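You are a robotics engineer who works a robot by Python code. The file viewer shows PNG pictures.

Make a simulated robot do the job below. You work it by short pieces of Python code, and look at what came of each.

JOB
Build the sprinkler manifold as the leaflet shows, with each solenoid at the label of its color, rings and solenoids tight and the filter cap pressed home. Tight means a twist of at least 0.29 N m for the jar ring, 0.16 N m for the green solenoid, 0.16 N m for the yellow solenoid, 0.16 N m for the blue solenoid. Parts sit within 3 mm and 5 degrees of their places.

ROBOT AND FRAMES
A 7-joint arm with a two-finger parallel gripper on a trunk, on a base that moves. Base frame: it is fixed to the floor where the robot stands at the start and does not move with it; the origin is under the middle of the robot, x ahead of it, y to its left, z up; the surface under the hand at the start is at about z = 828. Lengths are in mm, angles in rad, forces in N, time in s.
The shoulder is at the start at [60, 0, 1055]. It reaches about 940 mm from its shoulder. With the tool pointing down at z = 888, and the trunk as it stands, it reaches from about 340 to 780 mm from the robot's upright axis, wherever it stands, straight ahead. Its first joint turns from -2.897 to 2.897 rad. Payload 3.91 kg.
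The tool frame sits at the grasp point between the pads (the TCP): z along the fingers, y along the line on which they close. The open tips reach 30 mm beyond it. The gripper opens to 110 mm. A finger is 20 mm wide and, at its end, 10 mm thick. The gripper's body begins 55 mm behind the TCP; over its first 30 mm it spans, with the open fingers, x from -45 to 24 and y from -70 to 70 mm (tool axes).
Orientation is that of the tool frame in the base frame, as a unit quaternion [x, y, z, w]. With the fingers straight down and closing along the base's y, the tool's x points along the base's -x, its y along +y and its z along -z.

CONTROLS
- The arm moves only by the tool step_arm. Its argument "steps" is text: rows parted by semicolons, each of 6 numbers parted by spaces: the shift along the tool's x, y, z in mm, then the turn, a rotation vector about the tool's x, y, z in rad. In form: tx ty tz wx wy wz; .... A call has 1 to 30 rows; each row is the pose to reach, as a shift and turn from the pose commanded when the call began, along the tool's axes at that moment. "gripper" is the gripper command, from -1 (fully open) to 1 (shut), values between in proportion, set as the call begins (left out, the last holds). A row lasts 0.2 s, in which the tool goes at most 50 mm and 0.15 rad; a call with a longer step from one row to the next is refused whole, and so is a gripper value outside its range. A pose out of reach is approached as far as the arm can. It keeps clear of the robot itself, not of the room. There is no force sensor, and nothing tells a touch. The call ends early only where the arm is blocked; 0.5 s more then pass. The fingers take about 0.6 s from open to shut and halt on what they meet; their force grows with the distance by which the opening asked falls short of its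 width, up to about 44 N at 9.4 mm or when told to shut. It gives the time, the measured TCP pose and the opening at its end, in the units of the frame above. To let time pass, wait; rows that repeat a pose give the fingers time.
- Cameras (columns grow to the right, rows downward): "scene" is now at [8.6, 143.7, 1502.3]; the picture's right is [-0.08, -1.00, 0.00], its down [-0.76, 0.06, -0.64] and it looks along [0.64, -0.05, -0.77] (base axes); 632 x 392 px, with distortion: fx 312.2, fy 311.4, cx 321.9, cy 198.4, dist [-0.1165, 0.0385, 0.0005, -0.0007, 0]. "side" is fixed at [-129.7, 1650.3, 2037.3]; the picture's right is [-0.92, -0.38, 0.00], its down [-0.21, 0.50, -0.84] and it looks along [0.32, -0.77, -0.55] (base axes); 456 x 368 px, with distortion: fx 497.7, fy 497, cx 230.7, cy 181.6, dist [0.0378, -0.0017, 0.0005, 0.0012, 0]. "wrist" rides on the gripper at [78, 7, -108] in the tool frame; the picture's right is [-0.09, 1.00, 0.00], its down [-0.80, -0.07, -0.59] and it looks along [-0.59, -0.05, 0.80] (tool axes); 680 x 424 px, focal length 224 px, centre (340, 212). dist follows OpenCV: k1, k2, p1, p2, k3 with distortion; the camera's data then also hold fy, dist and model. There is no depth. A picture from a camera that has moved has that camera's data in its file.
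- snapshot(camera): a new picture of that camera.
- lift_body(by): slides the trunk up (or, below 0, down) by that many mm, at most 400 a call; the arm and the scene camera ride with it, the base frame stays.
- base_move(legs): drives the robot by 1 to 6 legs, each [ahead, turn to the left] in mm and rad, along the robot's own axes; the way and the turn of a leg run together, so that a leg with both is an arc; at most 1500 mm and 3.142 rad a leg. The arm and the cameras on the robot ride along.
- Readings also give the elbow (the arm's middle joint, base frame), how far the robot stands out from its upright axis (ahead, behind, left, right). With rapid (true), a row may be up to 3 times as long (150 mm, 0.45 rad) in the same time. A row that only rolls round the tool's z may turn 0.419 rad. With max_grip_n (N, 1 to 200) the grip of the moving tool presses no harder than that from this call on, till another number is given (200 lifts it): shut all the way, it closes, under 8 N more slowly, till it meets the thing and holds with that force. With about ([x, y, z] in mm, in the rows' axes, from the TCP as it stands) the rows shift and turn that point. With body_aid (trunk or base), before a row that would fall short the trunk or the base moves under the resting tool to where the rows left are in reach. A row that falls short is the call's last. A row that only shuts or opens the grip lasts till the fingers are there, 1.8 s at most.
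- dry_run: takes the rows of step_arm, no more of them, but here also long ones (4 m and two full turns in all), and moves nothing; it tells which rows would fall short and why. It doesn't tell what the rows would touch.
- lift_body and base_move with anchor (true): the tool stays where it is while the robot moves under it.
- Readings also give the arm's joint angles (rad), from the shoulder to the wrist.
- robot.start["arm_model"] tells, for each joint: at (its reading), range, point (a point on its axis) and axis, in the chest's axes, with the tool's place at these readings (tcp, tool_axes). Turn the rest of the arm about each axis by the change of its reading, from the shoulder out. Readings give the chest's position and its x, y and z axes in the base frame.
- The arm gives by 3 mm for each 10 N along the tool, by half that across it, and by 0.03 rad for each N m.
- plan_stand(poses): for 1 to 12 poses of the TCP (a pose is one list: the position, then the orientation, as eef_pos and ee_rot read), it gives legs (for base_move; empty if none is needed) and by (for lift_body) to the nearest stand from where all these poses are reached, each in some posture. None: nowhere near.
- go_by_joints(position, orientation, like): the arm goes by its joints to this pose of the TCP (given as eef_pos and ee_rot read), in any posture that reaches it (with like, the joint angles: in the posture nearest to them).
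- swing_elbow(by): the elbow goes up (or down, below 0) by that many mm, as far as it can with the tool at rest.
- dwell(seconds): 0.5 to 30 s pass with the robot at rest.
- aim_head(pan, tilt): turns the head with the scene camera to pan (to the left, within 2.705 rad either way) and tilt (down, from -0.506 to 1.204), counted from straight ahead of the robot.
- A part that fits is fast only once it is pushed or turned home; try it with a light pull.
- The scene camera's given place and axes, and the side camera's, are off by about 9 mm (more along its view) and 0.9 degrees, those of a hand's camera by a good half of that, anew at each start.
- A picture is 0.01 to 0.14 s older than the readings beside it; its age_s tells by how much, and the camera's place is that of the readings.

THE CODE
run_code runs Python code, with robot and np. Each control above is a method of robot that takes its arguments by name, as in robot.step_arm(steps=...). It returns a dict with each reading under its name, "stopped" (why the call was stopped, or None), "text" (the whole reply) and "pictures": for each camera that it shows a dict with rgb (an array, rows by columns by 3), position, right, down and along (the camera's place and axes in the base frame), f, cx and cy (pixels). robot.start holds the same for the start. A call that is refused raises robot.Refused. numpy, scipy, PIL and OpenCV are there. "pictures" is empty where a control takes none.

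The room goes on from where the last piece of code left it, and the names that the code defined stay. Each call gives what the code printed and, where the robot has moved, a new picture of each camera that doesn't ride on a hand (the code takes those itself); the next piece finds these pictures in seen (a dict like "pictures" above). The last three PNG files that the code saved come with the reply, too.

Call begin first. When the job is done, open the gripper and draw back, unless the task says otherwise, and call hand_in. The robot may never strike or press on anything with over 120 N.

Request:
begin()

```text
The code runs in /workdir/runs/start0.
time: 0.0
eef_pos: [468.4, 63.6, 1179.4]
ee_rot: [0.001, 1.0, 0.0, 0.0]
opening: 109.9
joint angles: [-0.293, 0.07, -0.147, 1.742, 0.01, 1.33, 0.143]
elbow: [124.2, 13.5, 1429.3]
trunk travel left (down, up): [-500.0, 110.0]
robot x, y, heading: [0.0, 2.4, 0.003]
stands out: [513.0, 250.0, 258.0, 258.0]
chest position: [0.3, 0.3, 1054.5]
chest axes: [[1.0, 0.0, 0.0], [0.0, 1.0, -0.0001], [0.0, 0.0001, 1.0]]
head pan, tilt: [-0.075, 0.871]
at 0 s; pictures: scene, side
```

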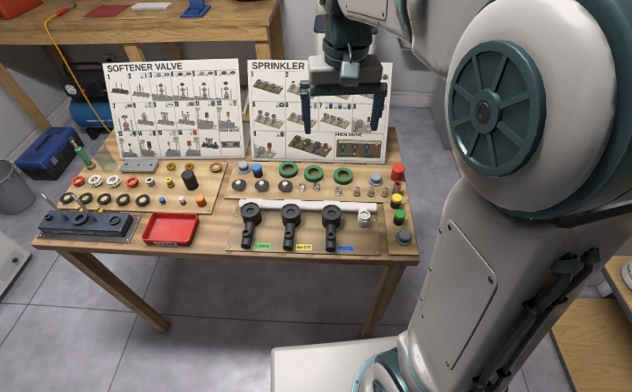

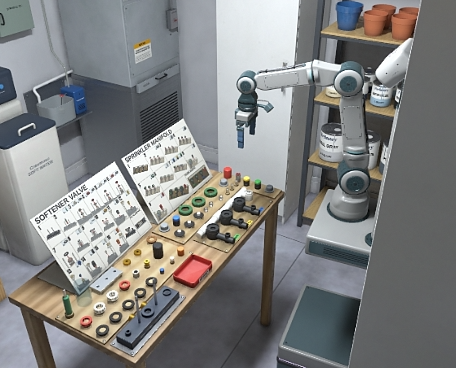

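```python
from PIL import Image
import cv2, json
print(robot.start.keys())
print(robot.start['arm_model'])
r=robot.snapshot(camera='wrist')
print(r['text'])
p=r['pictures']['wrist']
print({k:v for k,v in p.items() if k!='rgb'})
Image.fromarray(p['rgb']).resize((1360,848),Image.LANCZOS).save('w.png')
s=robot.start['pictures']['scene']
print({k:v for k,v in s.items() if k!='rgb'})
Image.fromarray(s['rgb'][40:280,200:440]).resize((1200,1200),Image.LANCZOS).save('s.png')
```

```text
dict_keys(['stopped', 'text', 'time', 'eef_pos', 'ee_rot', 'opening', 'joint angles', 'elbow', 'trunk travel left (down, up)', 'robot x, y, heading', 'stands out', 'chest position', 'chest axes', 'head pan, tilt', 'pictures', 'arm_model'])
{'at': [-0.29234, 0.07034, -0.14713, 1.74149, 0.01065, 1.33046, 0.14294], 'range': [[-2.86234, 2.86234], [-1.46608, 2.05949], [-2.56563, 2.56563], [0.03491, 2.56563], [-2.86234, 2.86234], [-2.00713, 2.00713], [-3.00197, 3.00197]], 'point': [[60.0, -0.1, -159.9], [60.0, -0.1, 0.1], [67.6, 2.2, 113.8], [122.8, 13.0, 376.5], [239.4, 30.2, 386.6], [468.2, 63.1, 329.9], [468.2, 63.2, 259.9]], 'axis': [[0.0, 0.0001, -1.0], [-0.2883, 0.9576, 0.0001], [0.0673, 0.0202, 0.9975], [-0.145, 0.9894, -0.0102], [0.9614, 0.1385, -0.2379], [-0.1425, 0.9898, 0.0001], [0.0, 0.0001, -1.0]], 'slides': [False, False, False, False, False, False, False], 'tcp': [468.2, 63.2, 124.9], 'tool_axes': [[-1.0, -0.0001, 0.0], [-0.0001, 1.0, 0.0001], [0.0, 0.0001, -1.0]]}
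taken
{'position': array([ 389.8,   69.9, 1287.7]), 'right': array([ 0.0894,  0.996 , -0.0016]), 'down': array([ 0.8006, -0.071 ,  0.5949]), 'along': array([ 0.5924, -0.0544, -0.8037]), 'f': 224.3, 'cx': 340.0, 'cy': 212.0, 'age_s': 0.114}
{'position': array([   8.6,  143.7, 1502.3]), 'right': array([-7.540e-02, -9.972e-01,  1.000e-04]), 'down': array([-0.7633,  0.0576, -0.6435]), 'along': array([ 0.6417, -0.0486, -0.7655]), 'f': 312.2, 'cx': 321.9, 'cy': 198.4, 'fy': 311.4, 'dist': array([-0.1165,  0.0385,  0.0005, -0.0007,  0.    ]), 'model': 'radial', 'age_s': 0.115}
at 0 s; pictures: w.png, s.png
```

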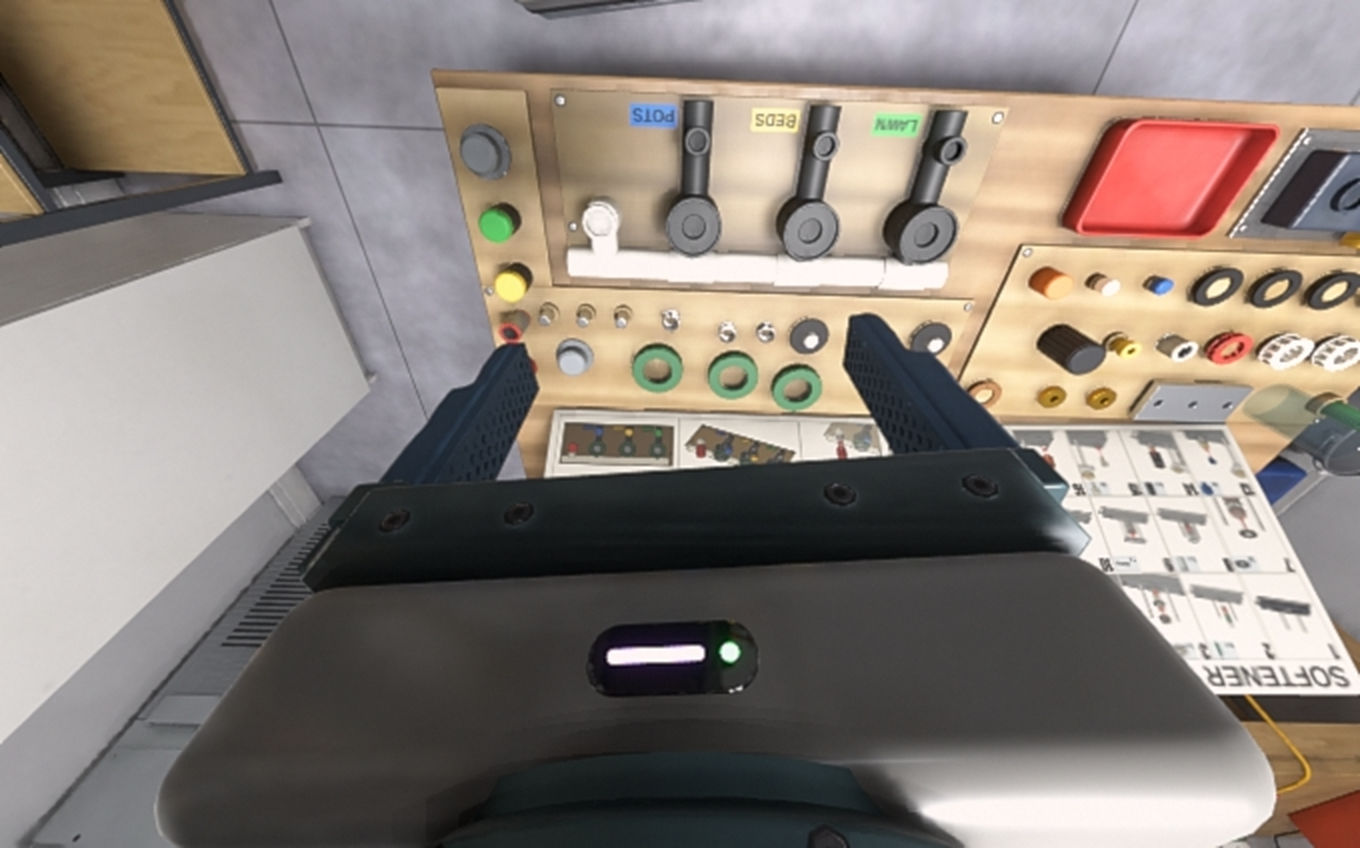

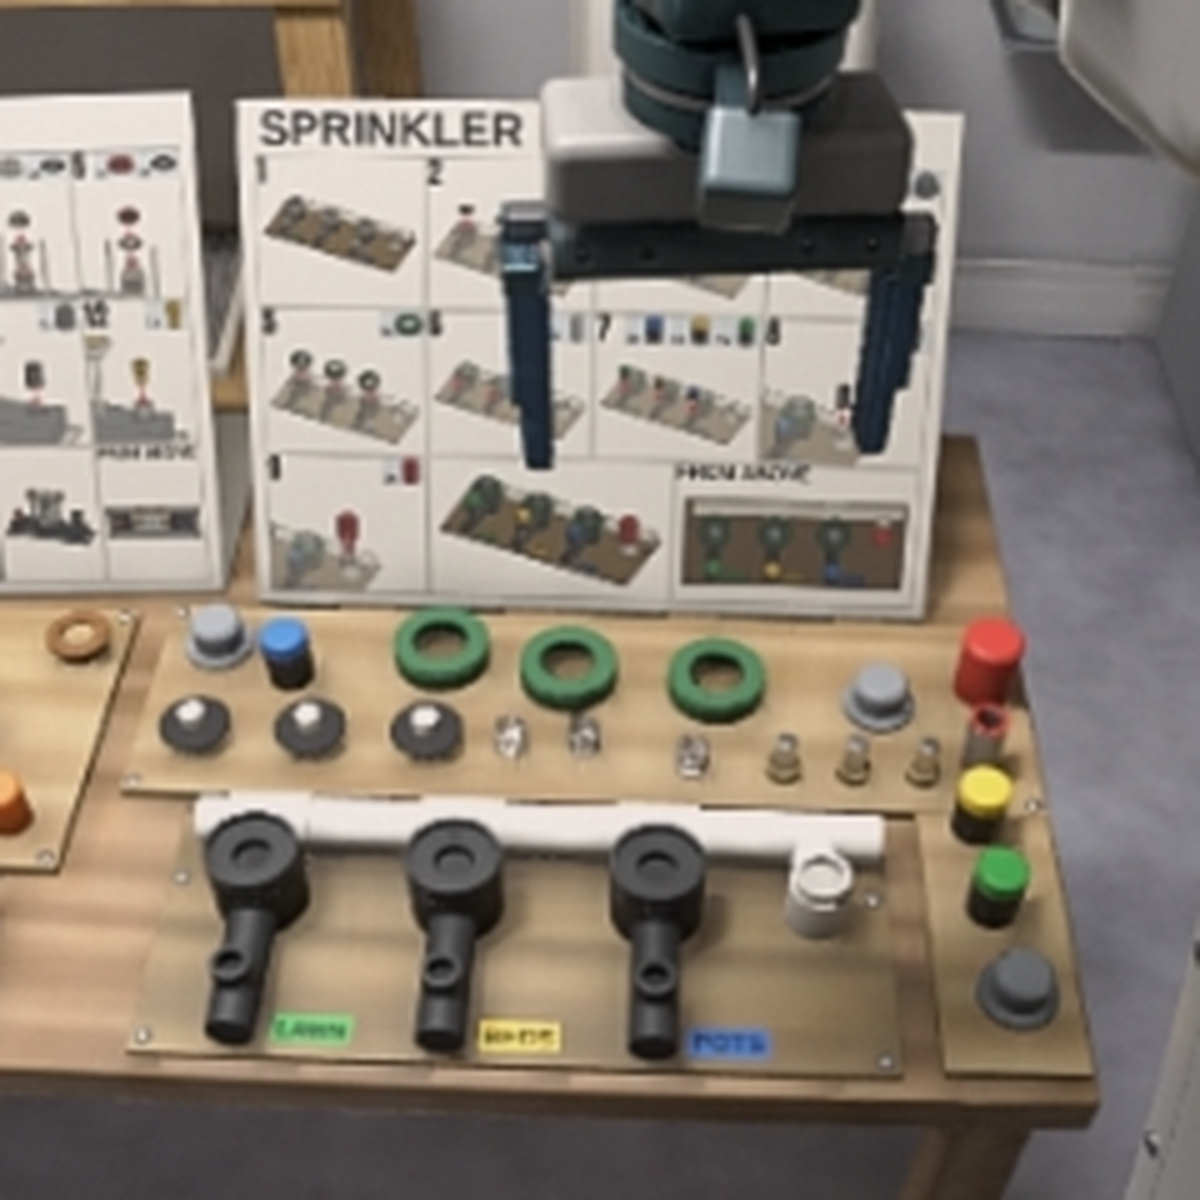

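```python
from scipy.spatial.transform import Rotation as Rot
import time
def ray(p,u,v):
    if 'dist' in p:
        K=np.array([[p['f'],0,p['cx']],[0,p['fy'],p['cy']],[0,0,1]])
        x,y=cv2.undistortPoints(np.array([[[u,v]]],float),K,np.array(p['dist'],float))[0,0]
    else:
        x=(u-p['cx'])/p['f']; y=(v-p['cy'])/p['f']
    d=p['along']+x*p['right']+y*p['down']
    return np.array(p['position'],float), d/np.linalg.norm(d)
def hit(p,u,v,z):
    o,d=ray(p,u,v); return o+d*(z-o[2])/d[2]
def proj(p,X):
    X=np.atleast_2d(X)-p['position']
    c=np.stack([X@p['right'],X@p['down'],X@p['along']],1)
    if 'dist' in p:
        K=np.array([[p['f'],0,p['cx']],[0,p['fy'],p['cy']],[0,0,1]])
        return cv2.projectPoints(c,np.zeros(3),np.zeros(3),K,np.array(p['dist'],float))[0][:,0]
    return np.stack([p['cx']+p['f']*c[:,0]/c[:,2],p['cy']+p['f']*c[:,1]/c[:,2]],1)
def tri(obs):
    A=np.zeros((3,3));b=np.zeros(3)
    for p,u,v in obs:
        o,d=ray(p,u,v);M=np.eye(3)-np.outer(d,d);A+=M;b+=M@o
    return np.linalg.solve(A,b)
np.set_printoptions(precision=1,suppress=True,linewidth=150)
sd=robot.start['pictures']['side']
for n,(u,v) in dict(lb=(260,598),rb=(922,615),valveL=(255,855),valveR=(658,865),tblcorner=(1095,1100),red=(990,690)).items():
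    print(n,hit(s,200+u/5,40+v/5,828))
print(tri([(s,200+238/5,40+102/5),(sd,121,158)]), tri([(s,200+963/5,40+115/5),(sd,182,120)]))
```

```text
lb [751.7 310.2 828. ]
rb [ 704.4 -106.   828. ]
valveL [543.4 298.3 828. ]
valveR [520.1  78.5 828. ]
tblcorner [ 358.6 -121.8  828. ]
red [ 636.9 -133.7  828. ]
[ 891.6  294.7 1080.5] [ 846.  -119.3 1071.3]
at 0 s; pictures: none, as the robot has not moved
```

```python
S={}
def upd(r):
    S['r']=r; S['p']=np.array(r['eef_pos'],float); S['R']=Rot.from_quat(r['ee_rot']); S['open']=r['opening']; S['q']=np.array(r['joint angles'])
upd(robot.start); S['cp']=S['p'].copy(); S['cR']=S['R']
def sync(): S['cp']=S['p'].copy(); S['cR']=S['R']
DOWN=Rot.from_quat([0,1,0,0])
def ori(yaw=0,pitch=0,roll=0):
    # degrees; yaw about base z, pitch>0 swings fingers toward the (yawed) +x
    return Rot.from_euler('z',yaw,degrees=True)*Rot.from_euler('y',-pitch,degrees=True)*Rot.from_euler('x',roll,degrees=True)*DOWN
def rows_for(poses):
    out=[]
    for p,R in poses:
        t=S['cR'].inv().apply(np.array(p,float)-S['cp']); w=(S['cR'].inv()*R).as_rotvec()
        out.append(' '.join('%.3f'%a for a in t)+' '+' '.join('%.5f'%a for a in w))
    return '; '.join(out)
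def send(poses,**kw):
    r=robot.step_arm(steps=rows_for(poses),**kw); upd(r)
    S['cp']=np.array(poses[-1][0],float); S['cR']=poses[-1][1]
    if r['stopped']:
        print('STOPPED',r['stopped'],r['text']); sync()
    return r
def interp(p0,R0,p1,R1,v,w):
    p1=np.array(p1,float); rv=(R0.inv()*R1).as_rotvec()
    n=int(max(1,np.ceil(np.linalg.norm(p1-p0)/v),np.ceil(np.linalg.norm(rv)/w)))
    return [(p0+(p1-p0)*i/n,R0*Rot.from_rotvec(rv*i/n)) for i in range(1,n+1)]
def move(p=None,R=None,v=30,w=0.12,hold=0,**kw):
    if p is None:p=S['cp']
    if R is None:R=S['cR']
    P=interp(S['cp'],S['cR'],p,R,v,w); P+= [P[-1]]*hold
    for i in range(0,len(P),30):
        r=send(P[i:i+30],**kw)
        if r['stopped']: break
    return r
def st(): 
    print('t',S['r']['time'],'p',S['p'],'cmd',S['cp'],'rot err deg',np.degrees((S['R']*S['cR'].inv()).as_rotvec()).round(2).tolist(),'open',S['open'],'q',S['q'].round(2).tolist())
PICS=[]
def snap(name=None,cam='wrist',crop=None,k=2,rot=False):
    r=robot.snapshot(camera=cam); p=r['pictures'][cam]; p['tp']=S['p'].copy(); p['tR']=S['R']; PICS.append(p)
    if name: show(p,name,crop,k,rot)
    return p
def show(p,name,crop=None,k=2,rot=False):
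    a=p['rgb']
    if crop: a=a[crop[1]:crop[3],crop[0]:crop[2]]
    im=Image.fromarray(a).resize((int(a.shape[1]*k),int(a.shape[0]*k)),Image.BICUBIC)
    if rot: im=im.rotate(180)
    im.save(name+'.png')
CAM=np.array([78,7,-108.])
R=ori(-6,48)
cp=np.array([600,115,1030.])
tp=cp-R.apply(CAM); print(tp)
print(robot.dry_run(steps=rows_for([(tp,R)]))['text'])
```

```text
[ 731.    94.2 1015.7]
every row is in reach
at 0 s; pictures: scene, side
```

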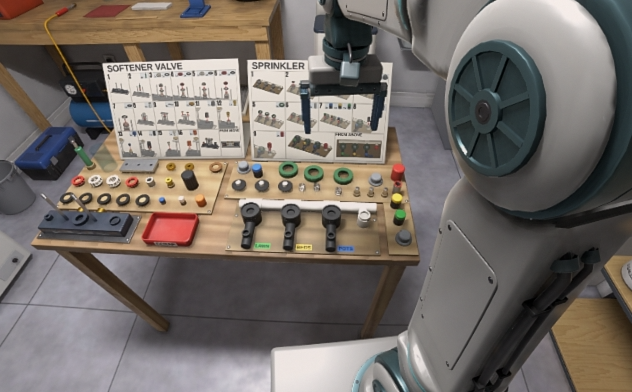

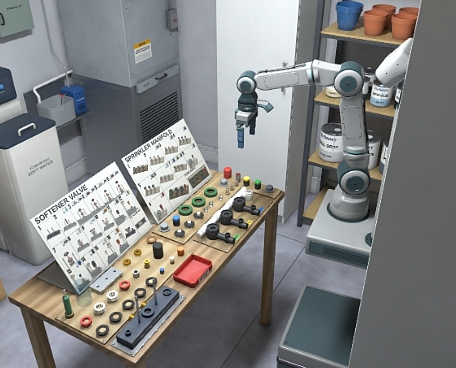

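```python
move(tp+[-25,0,35],R); st()
p=snap('w',rot=True)
```

```text
t 3.1 p [ 706.2   94.8 1051.5] cmd [ 706.    94.2 1050.7] rot err deg [-0.21, 0.02, 0.26] open 109.9 q [-0.57, 0.52, -0.47, 1.76, -0.35, 0.12, 0.68]
at 3 s; pictures: scene, side, w.png
```

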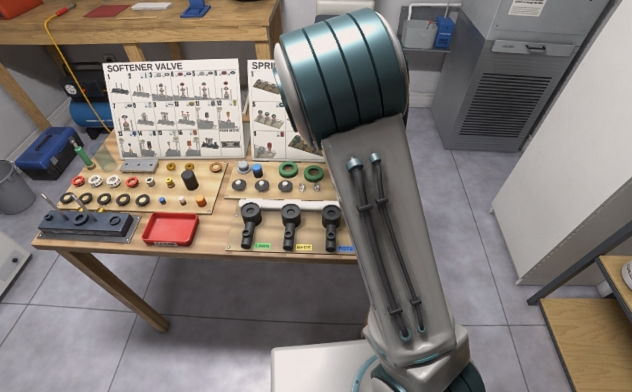

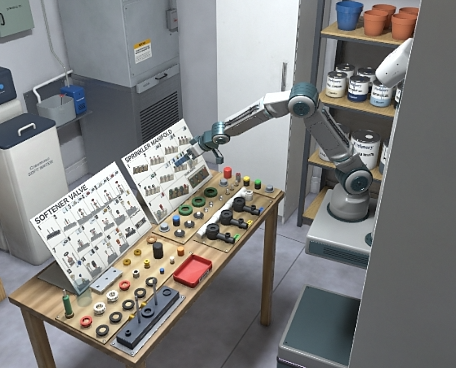

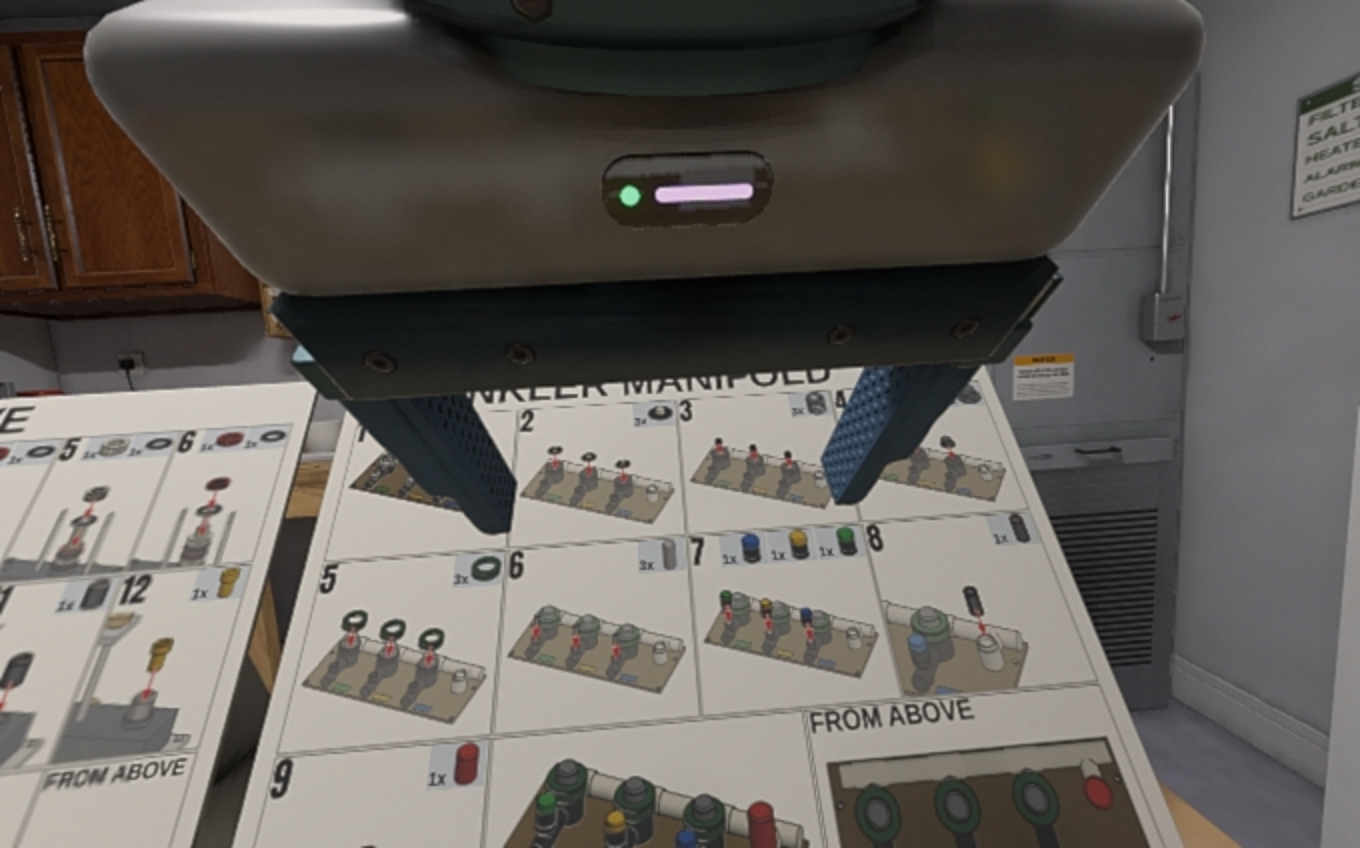

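```python
pa=p
move([700,95,975],ori(-6,42)); st()
pb=snap('w',rot=True)
```

```text
t 4.9 p [700.   96.1 976.2] cmd [700.  95. 975.] rot err deg [-0.06, -0.02, 0.08] open 109.9 q [-0.49, 0.62, -0.37, 1.77, -0.31, 0.09, 0.66]
at 5 s; pictures: scene, side, w.png
```

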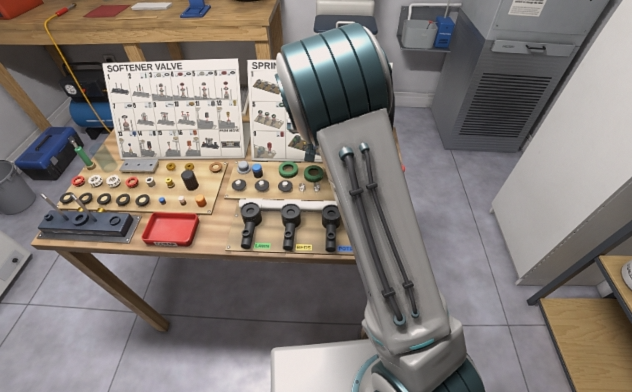

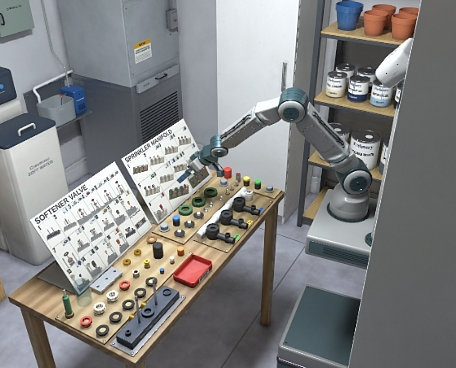

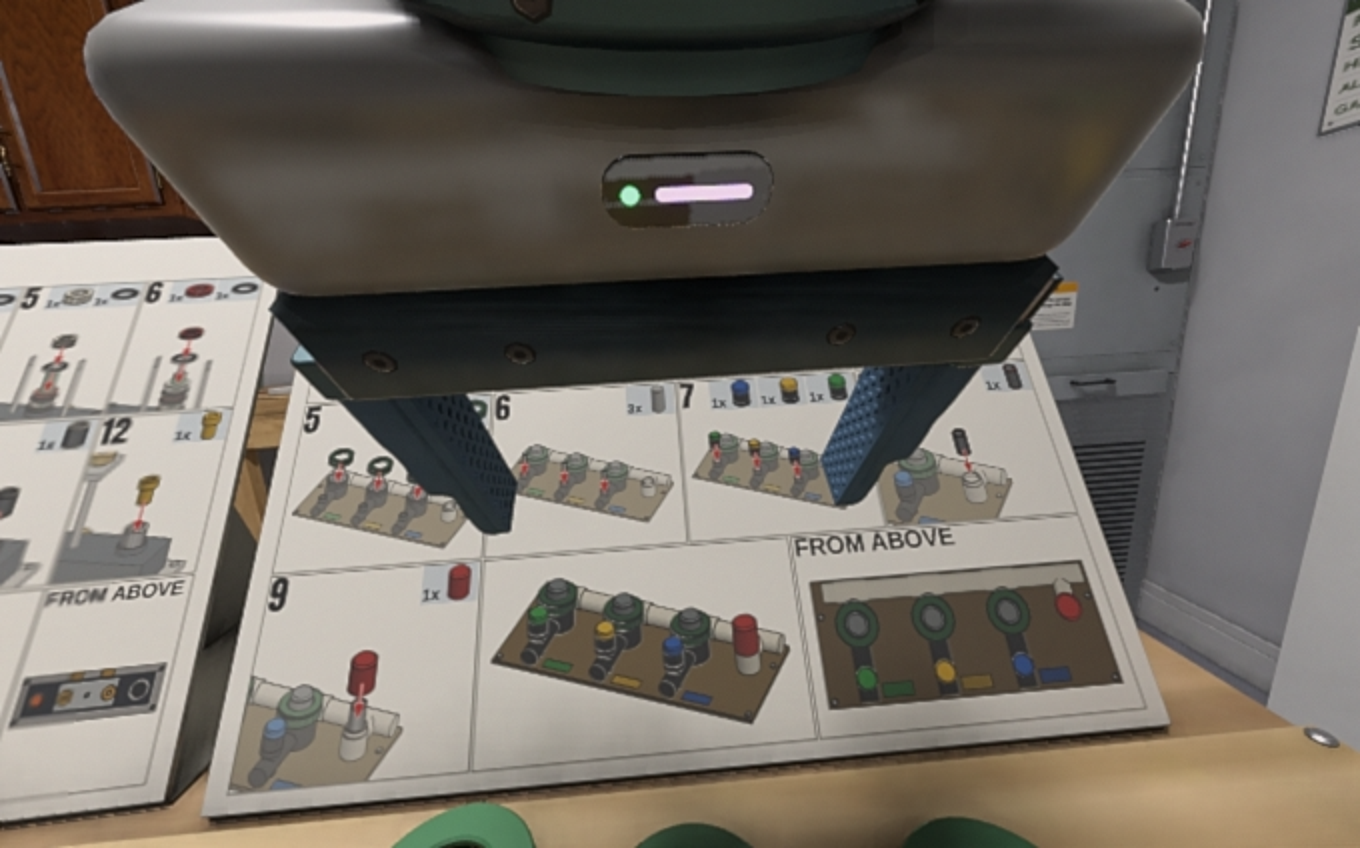

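```python
def ur(u,v): return (680-u/2-0.5, 424-v/2-0.5)
pts=[((490,737),(483,559)),((806,711),(791,537)),((702,718),(689,541)),((276,755),(274,574)),((1098,684),(1076,513)),((486,567),None),((749,547),(740,391))]
X=[]
for a,b in pts:
    if b: X.append(tri([(pa,*ur(*a)),(pb,*ur(*b))])); print(X[-1])
print(hit(pb,*ur(203,817),830),hit(pb,*ur(1168,725),830))
```

```text
[792.7 184.5 895.5]
[777.7  26.3 892.2]
[779.8  80.5 896.7]
[802.4 284.6 897.5]
[ 759.  -127.8  893.4]
[816.   40.5 966.7]
[738.6 284.7 830. ] [ 692.4 -101.   830. ]
at 5 s; pictures: none, as the robot has not moved
```

```python
n=np.array([-1,0.105,0.57]);n/=np.linalg.norm(n)
def LP(y,z): return np.array([781+0.57*(z-897)+0.105*(y-80),y,z])
R=ori(-6,62)
LV=[]
for i,(y,z) in enumerate([(170,1045),(60,1045),(-50,1045)]):
    t=LP(y,z)+n*60
    move(t,R); st()
    LV.append(snap('l%d'%i,crop=(170,0,520,240),k=4,rot=True))
```

```text
t 6.5 p [ 822.   176.2 1076.8] cmd [ 822.9  175.5 1074.6] rot err deg [0.26, 0.33, 0.26] open 109.9 q [-0.7, 0.85, -0.66, 1.31, -0.23, 0.12, 0.81]
t 7.8 p [ 809.5   67.  1076.4] cmd [ 811.3   65.5 1074.6] rot err deg [0.21, 0.18, 0.1] open 109.9 q [-0.49, 0.72, -0.53, 1.49, -0.3, -0.05, 0.69]
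t 9.1 p [ 800.   -44.  1075.5] cmd [ 799.8  -44.5 1074.6] rot err deg [0.15, 0.18, 0.2] open 109.9 q [-0.13, 0.64, -0.26, 1.56, -0.47, -0.13, 0.61]
at 9 s; pictures: scene, side, l0.png, l1.png, l2.png
```

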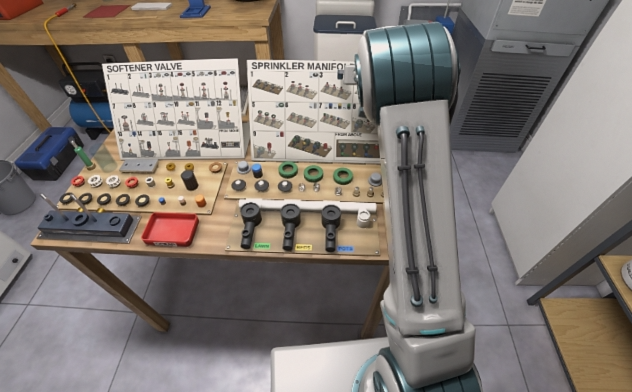

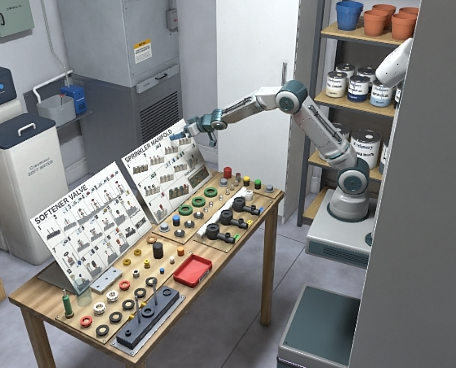

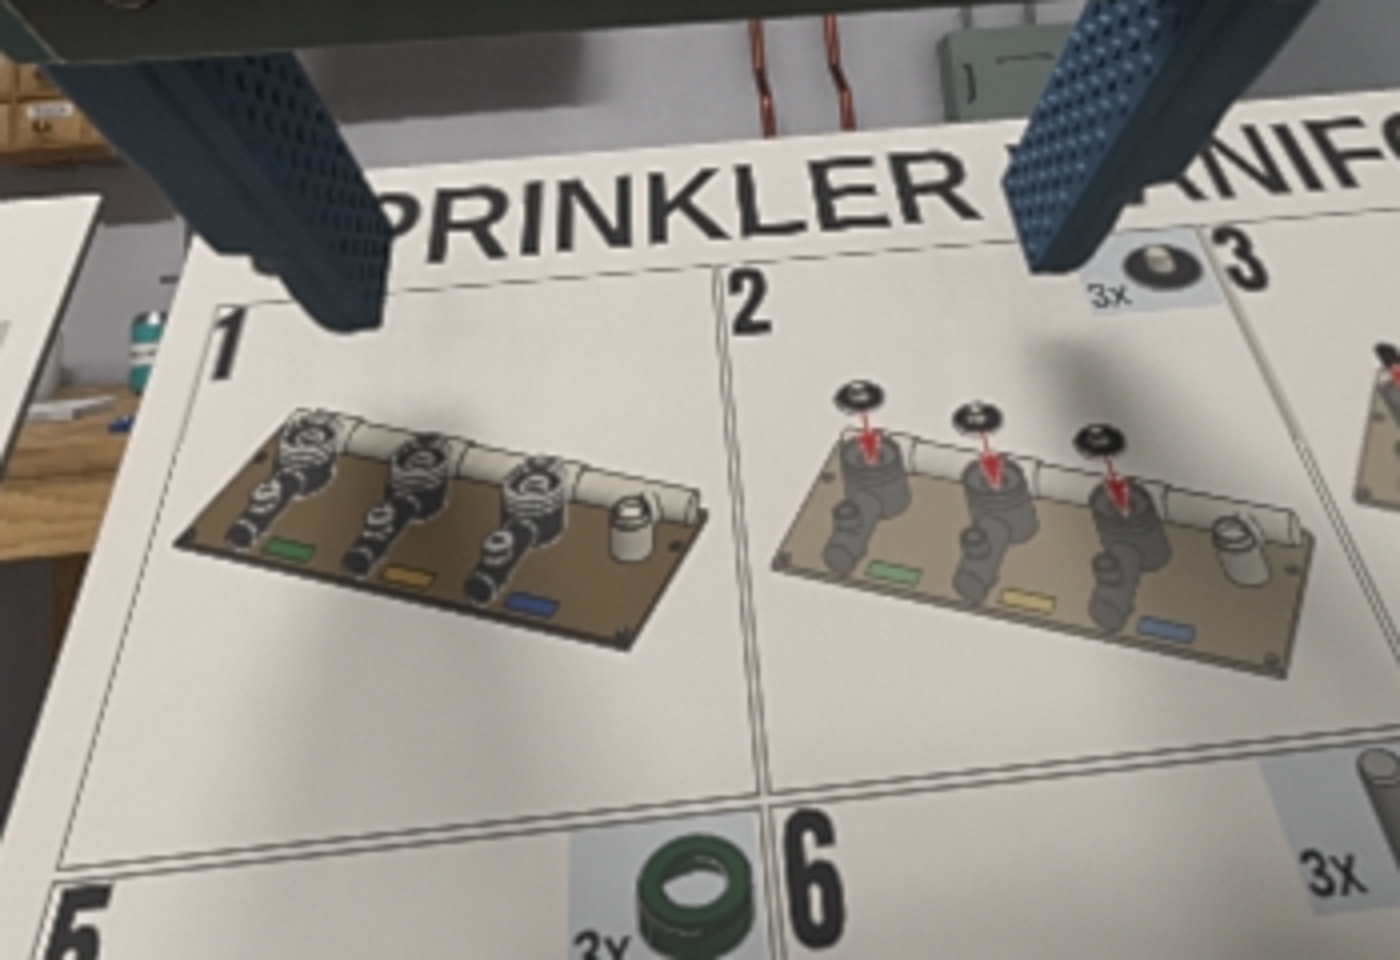

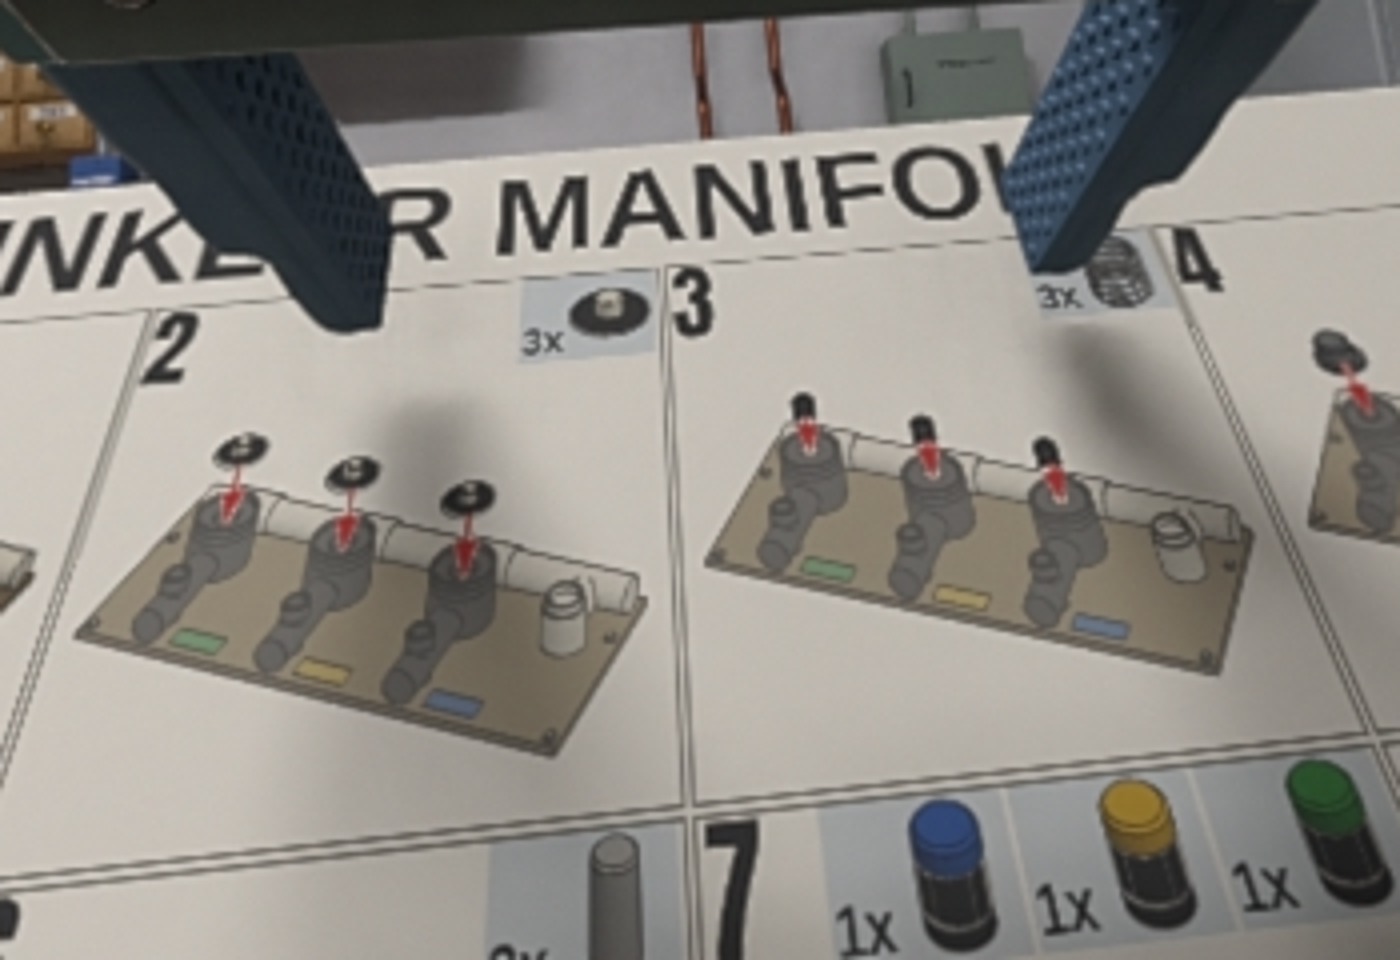

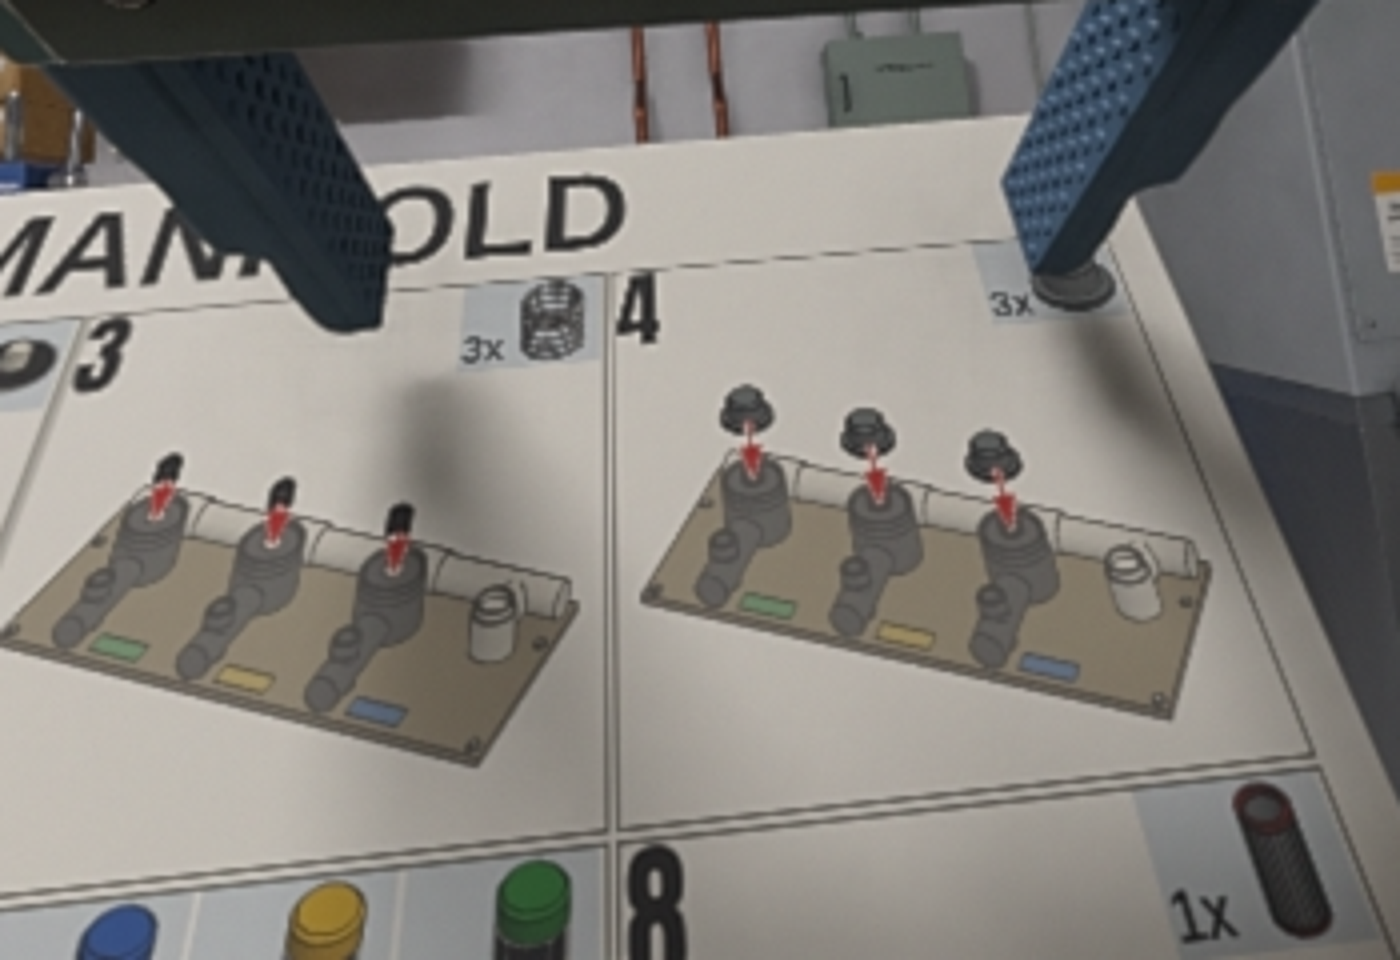

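```python
R=ori(-6,56)
for i,(y,z) in enumerate([(-50,965),(70,965),(190,965)]):
    t=LP(y,z)+n*60
    move(t,R); st()
    LV.append(snap('l%d'%i,crop=(170,0,520,240),k=4,rot=True))
```

```text
t 10.4 p [754.  -44.8 994.4] cmd [754.2 -44.5 994.6] rot err deg [0.03, -0.26, 0.31] open 109.9 q [-0.23, 0.67, -0.39, 1.74, -0.48, -0.26, 0.68]
t 11.9 p [765.7  76.4 994.8] cmd [766.8  75.5 994.6] rot err deg [0.09, -0.16, 0.21] open 109.9 q [-0.57, 0.76, -0.58, 1.67, -0.22, -0.14, 0.67]
t 13.4 p [779.8 195.1 994.6] cmd [779.4 195.5 994.6] rot err deg [0.09, -0.16, 0.21] open 109.9 q [-0.81, 0.9, -0.71, 1.47, -0.07, 0.04, 0.74]
at 13 s; pictures: scene, side, l0.png, l1.png, l2.png
```

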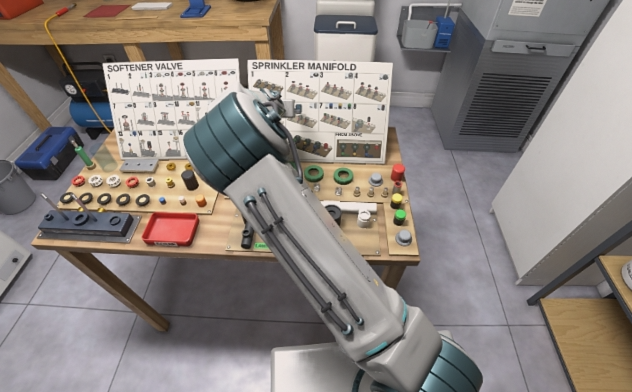

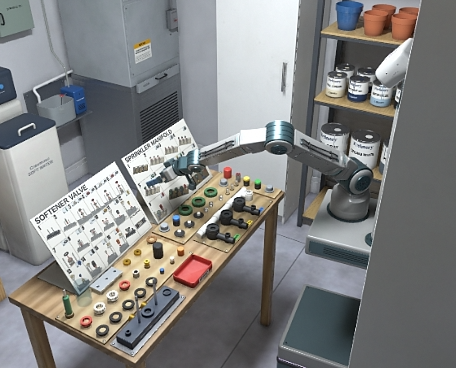

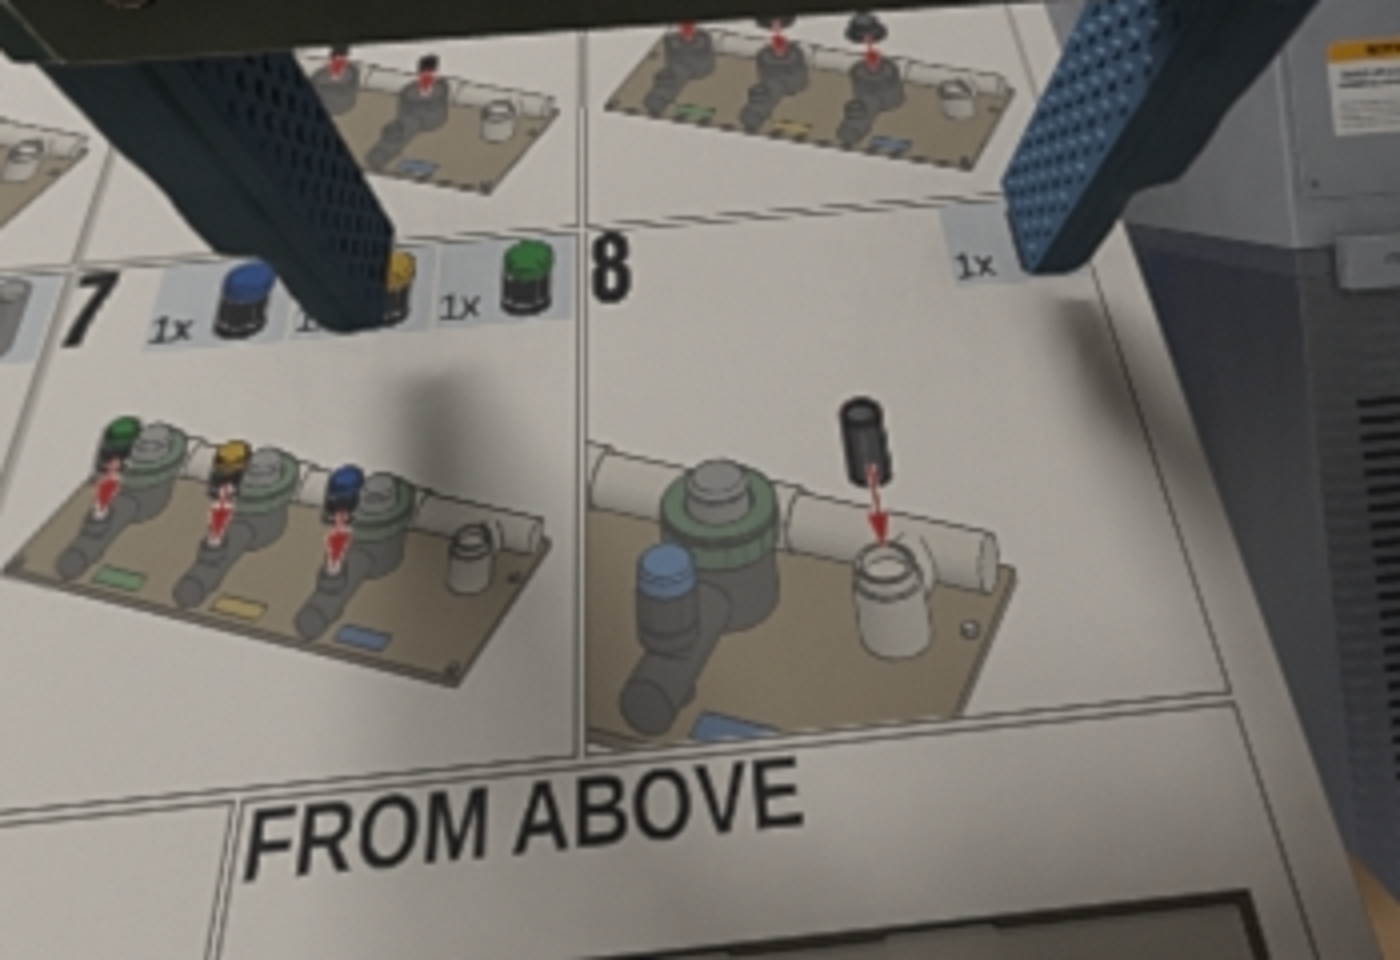

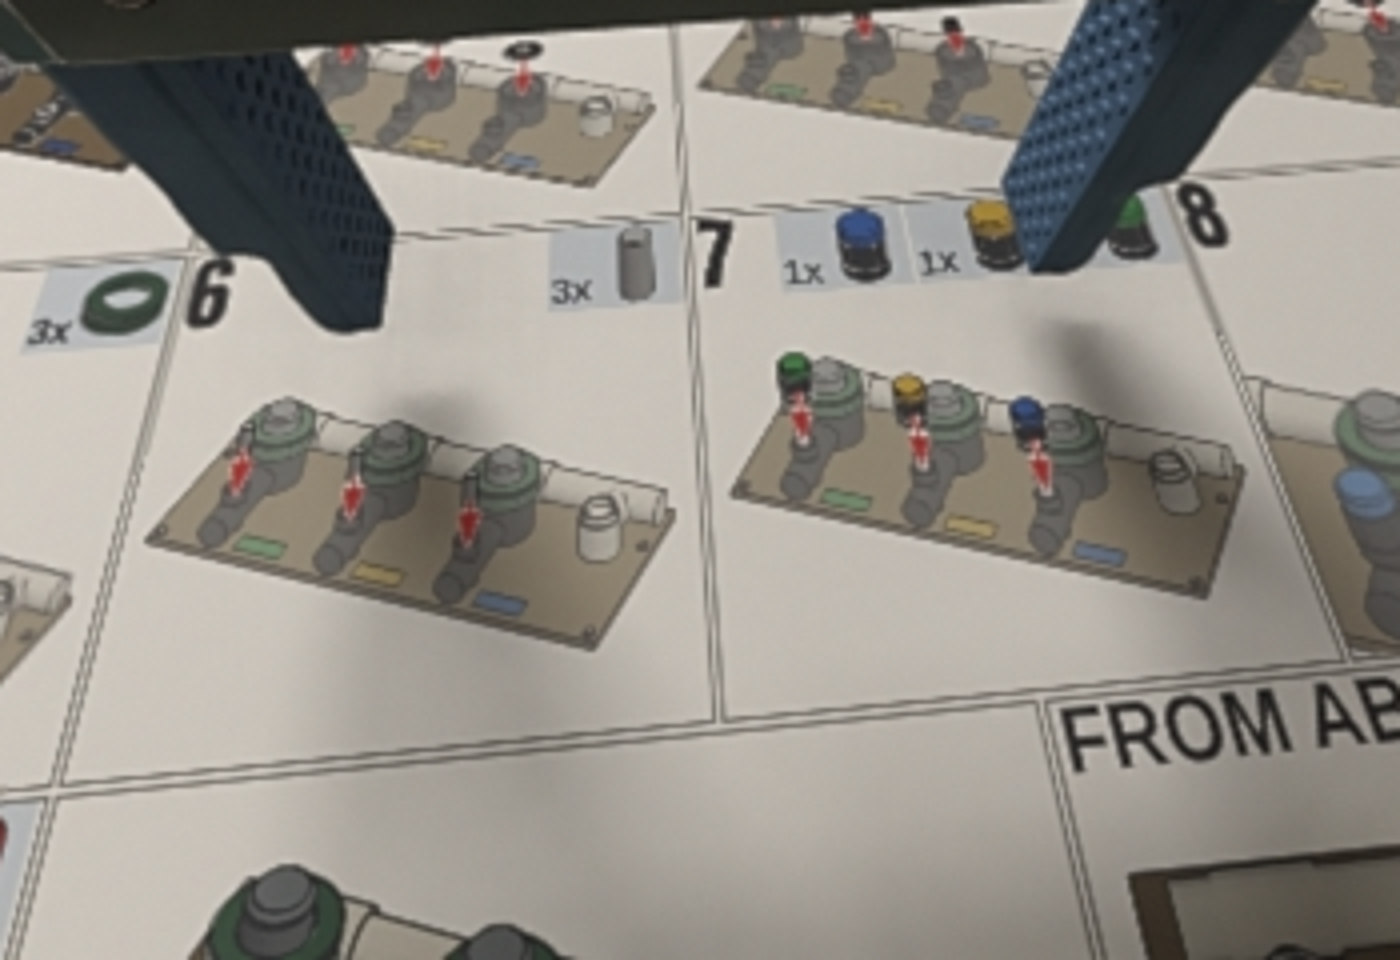

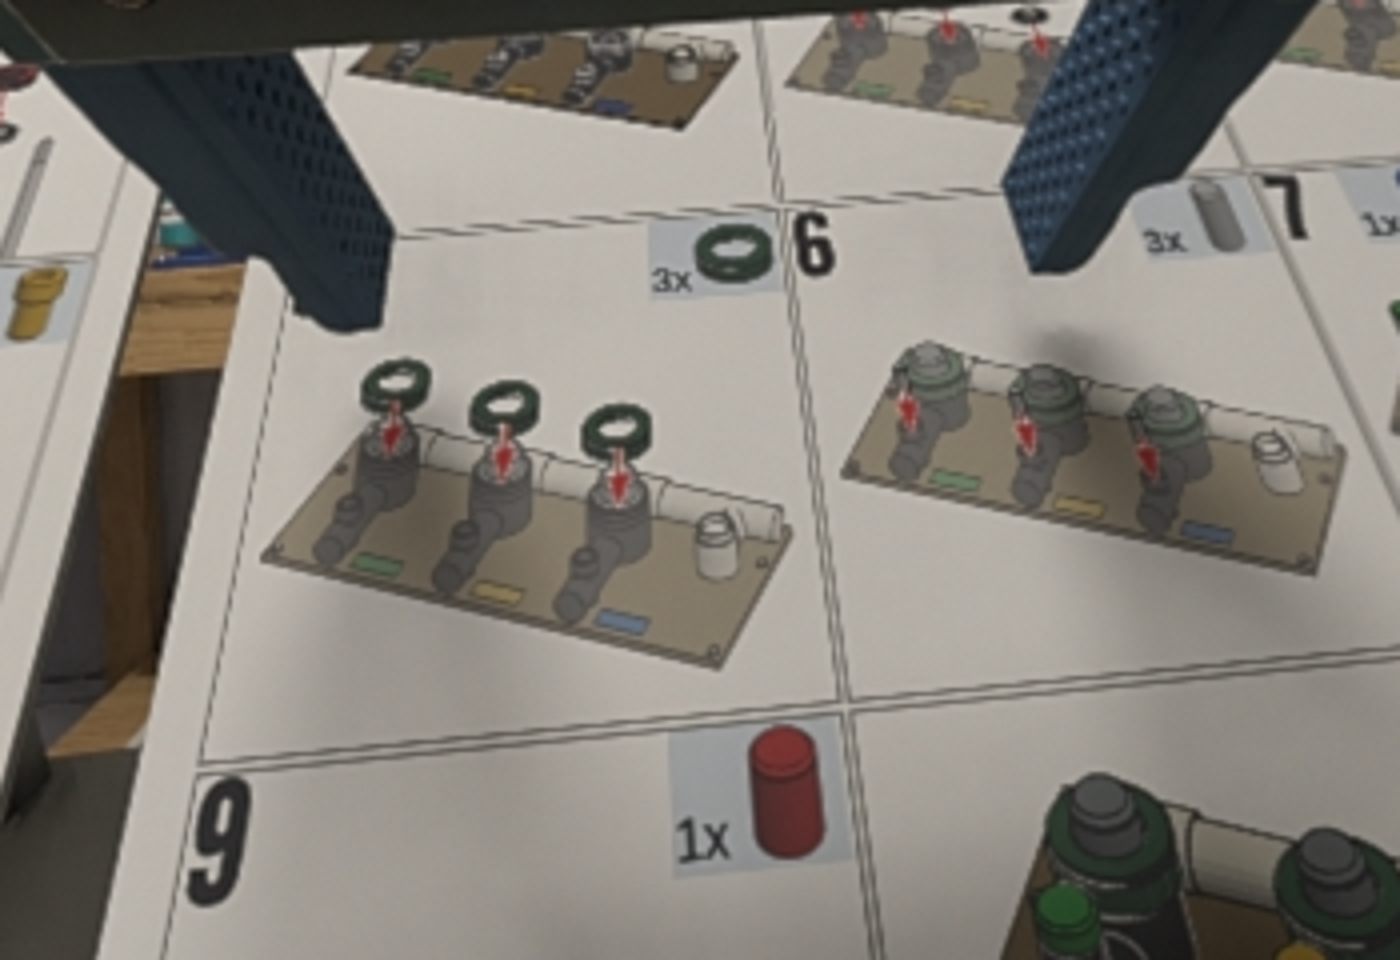

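```python
move([680,190,1040],ori(-6,40))
SV=[]
for i,(x,y) in enumerate([(600,260),(590,90),(560,-70)]):
    move([x,y,985],ori(-6,-10),hold=1); st()
    SV.append(snap('l%d'%i,crop=(60,0,620,240),k=2.5,rot=True))
```

```text
t 16.9 p [600.2 261.1 985.6] cmd [600. 260. 985.] rot err deg [-0.07, 0.11, -0.09] open 109.9 q [-0.52, 0.79, -0.18, 1.21, 0.22, 1.31, 0.42]
t 18.6 p [588.6  90.  985.8] cmd [590.  90. 985.] rot err deg [-0.07, 0.11, -0.09] open 109.9 q [-0.29, 0.64, -0.21, 1.5, 0.18, 1.19, 0.14]
t 20.5 p [559.7 -68.5 985.1] cmd [560. -70. 985.] rot err deg [-0.07, 0.11, -0.09] open 109.9 q [-0.05, 0.57, -0.26, 1.63, 0.14, 1.14, -0.14]
at 21 s; pictures: scene, side, l0.png, l1.png, l2.png
```

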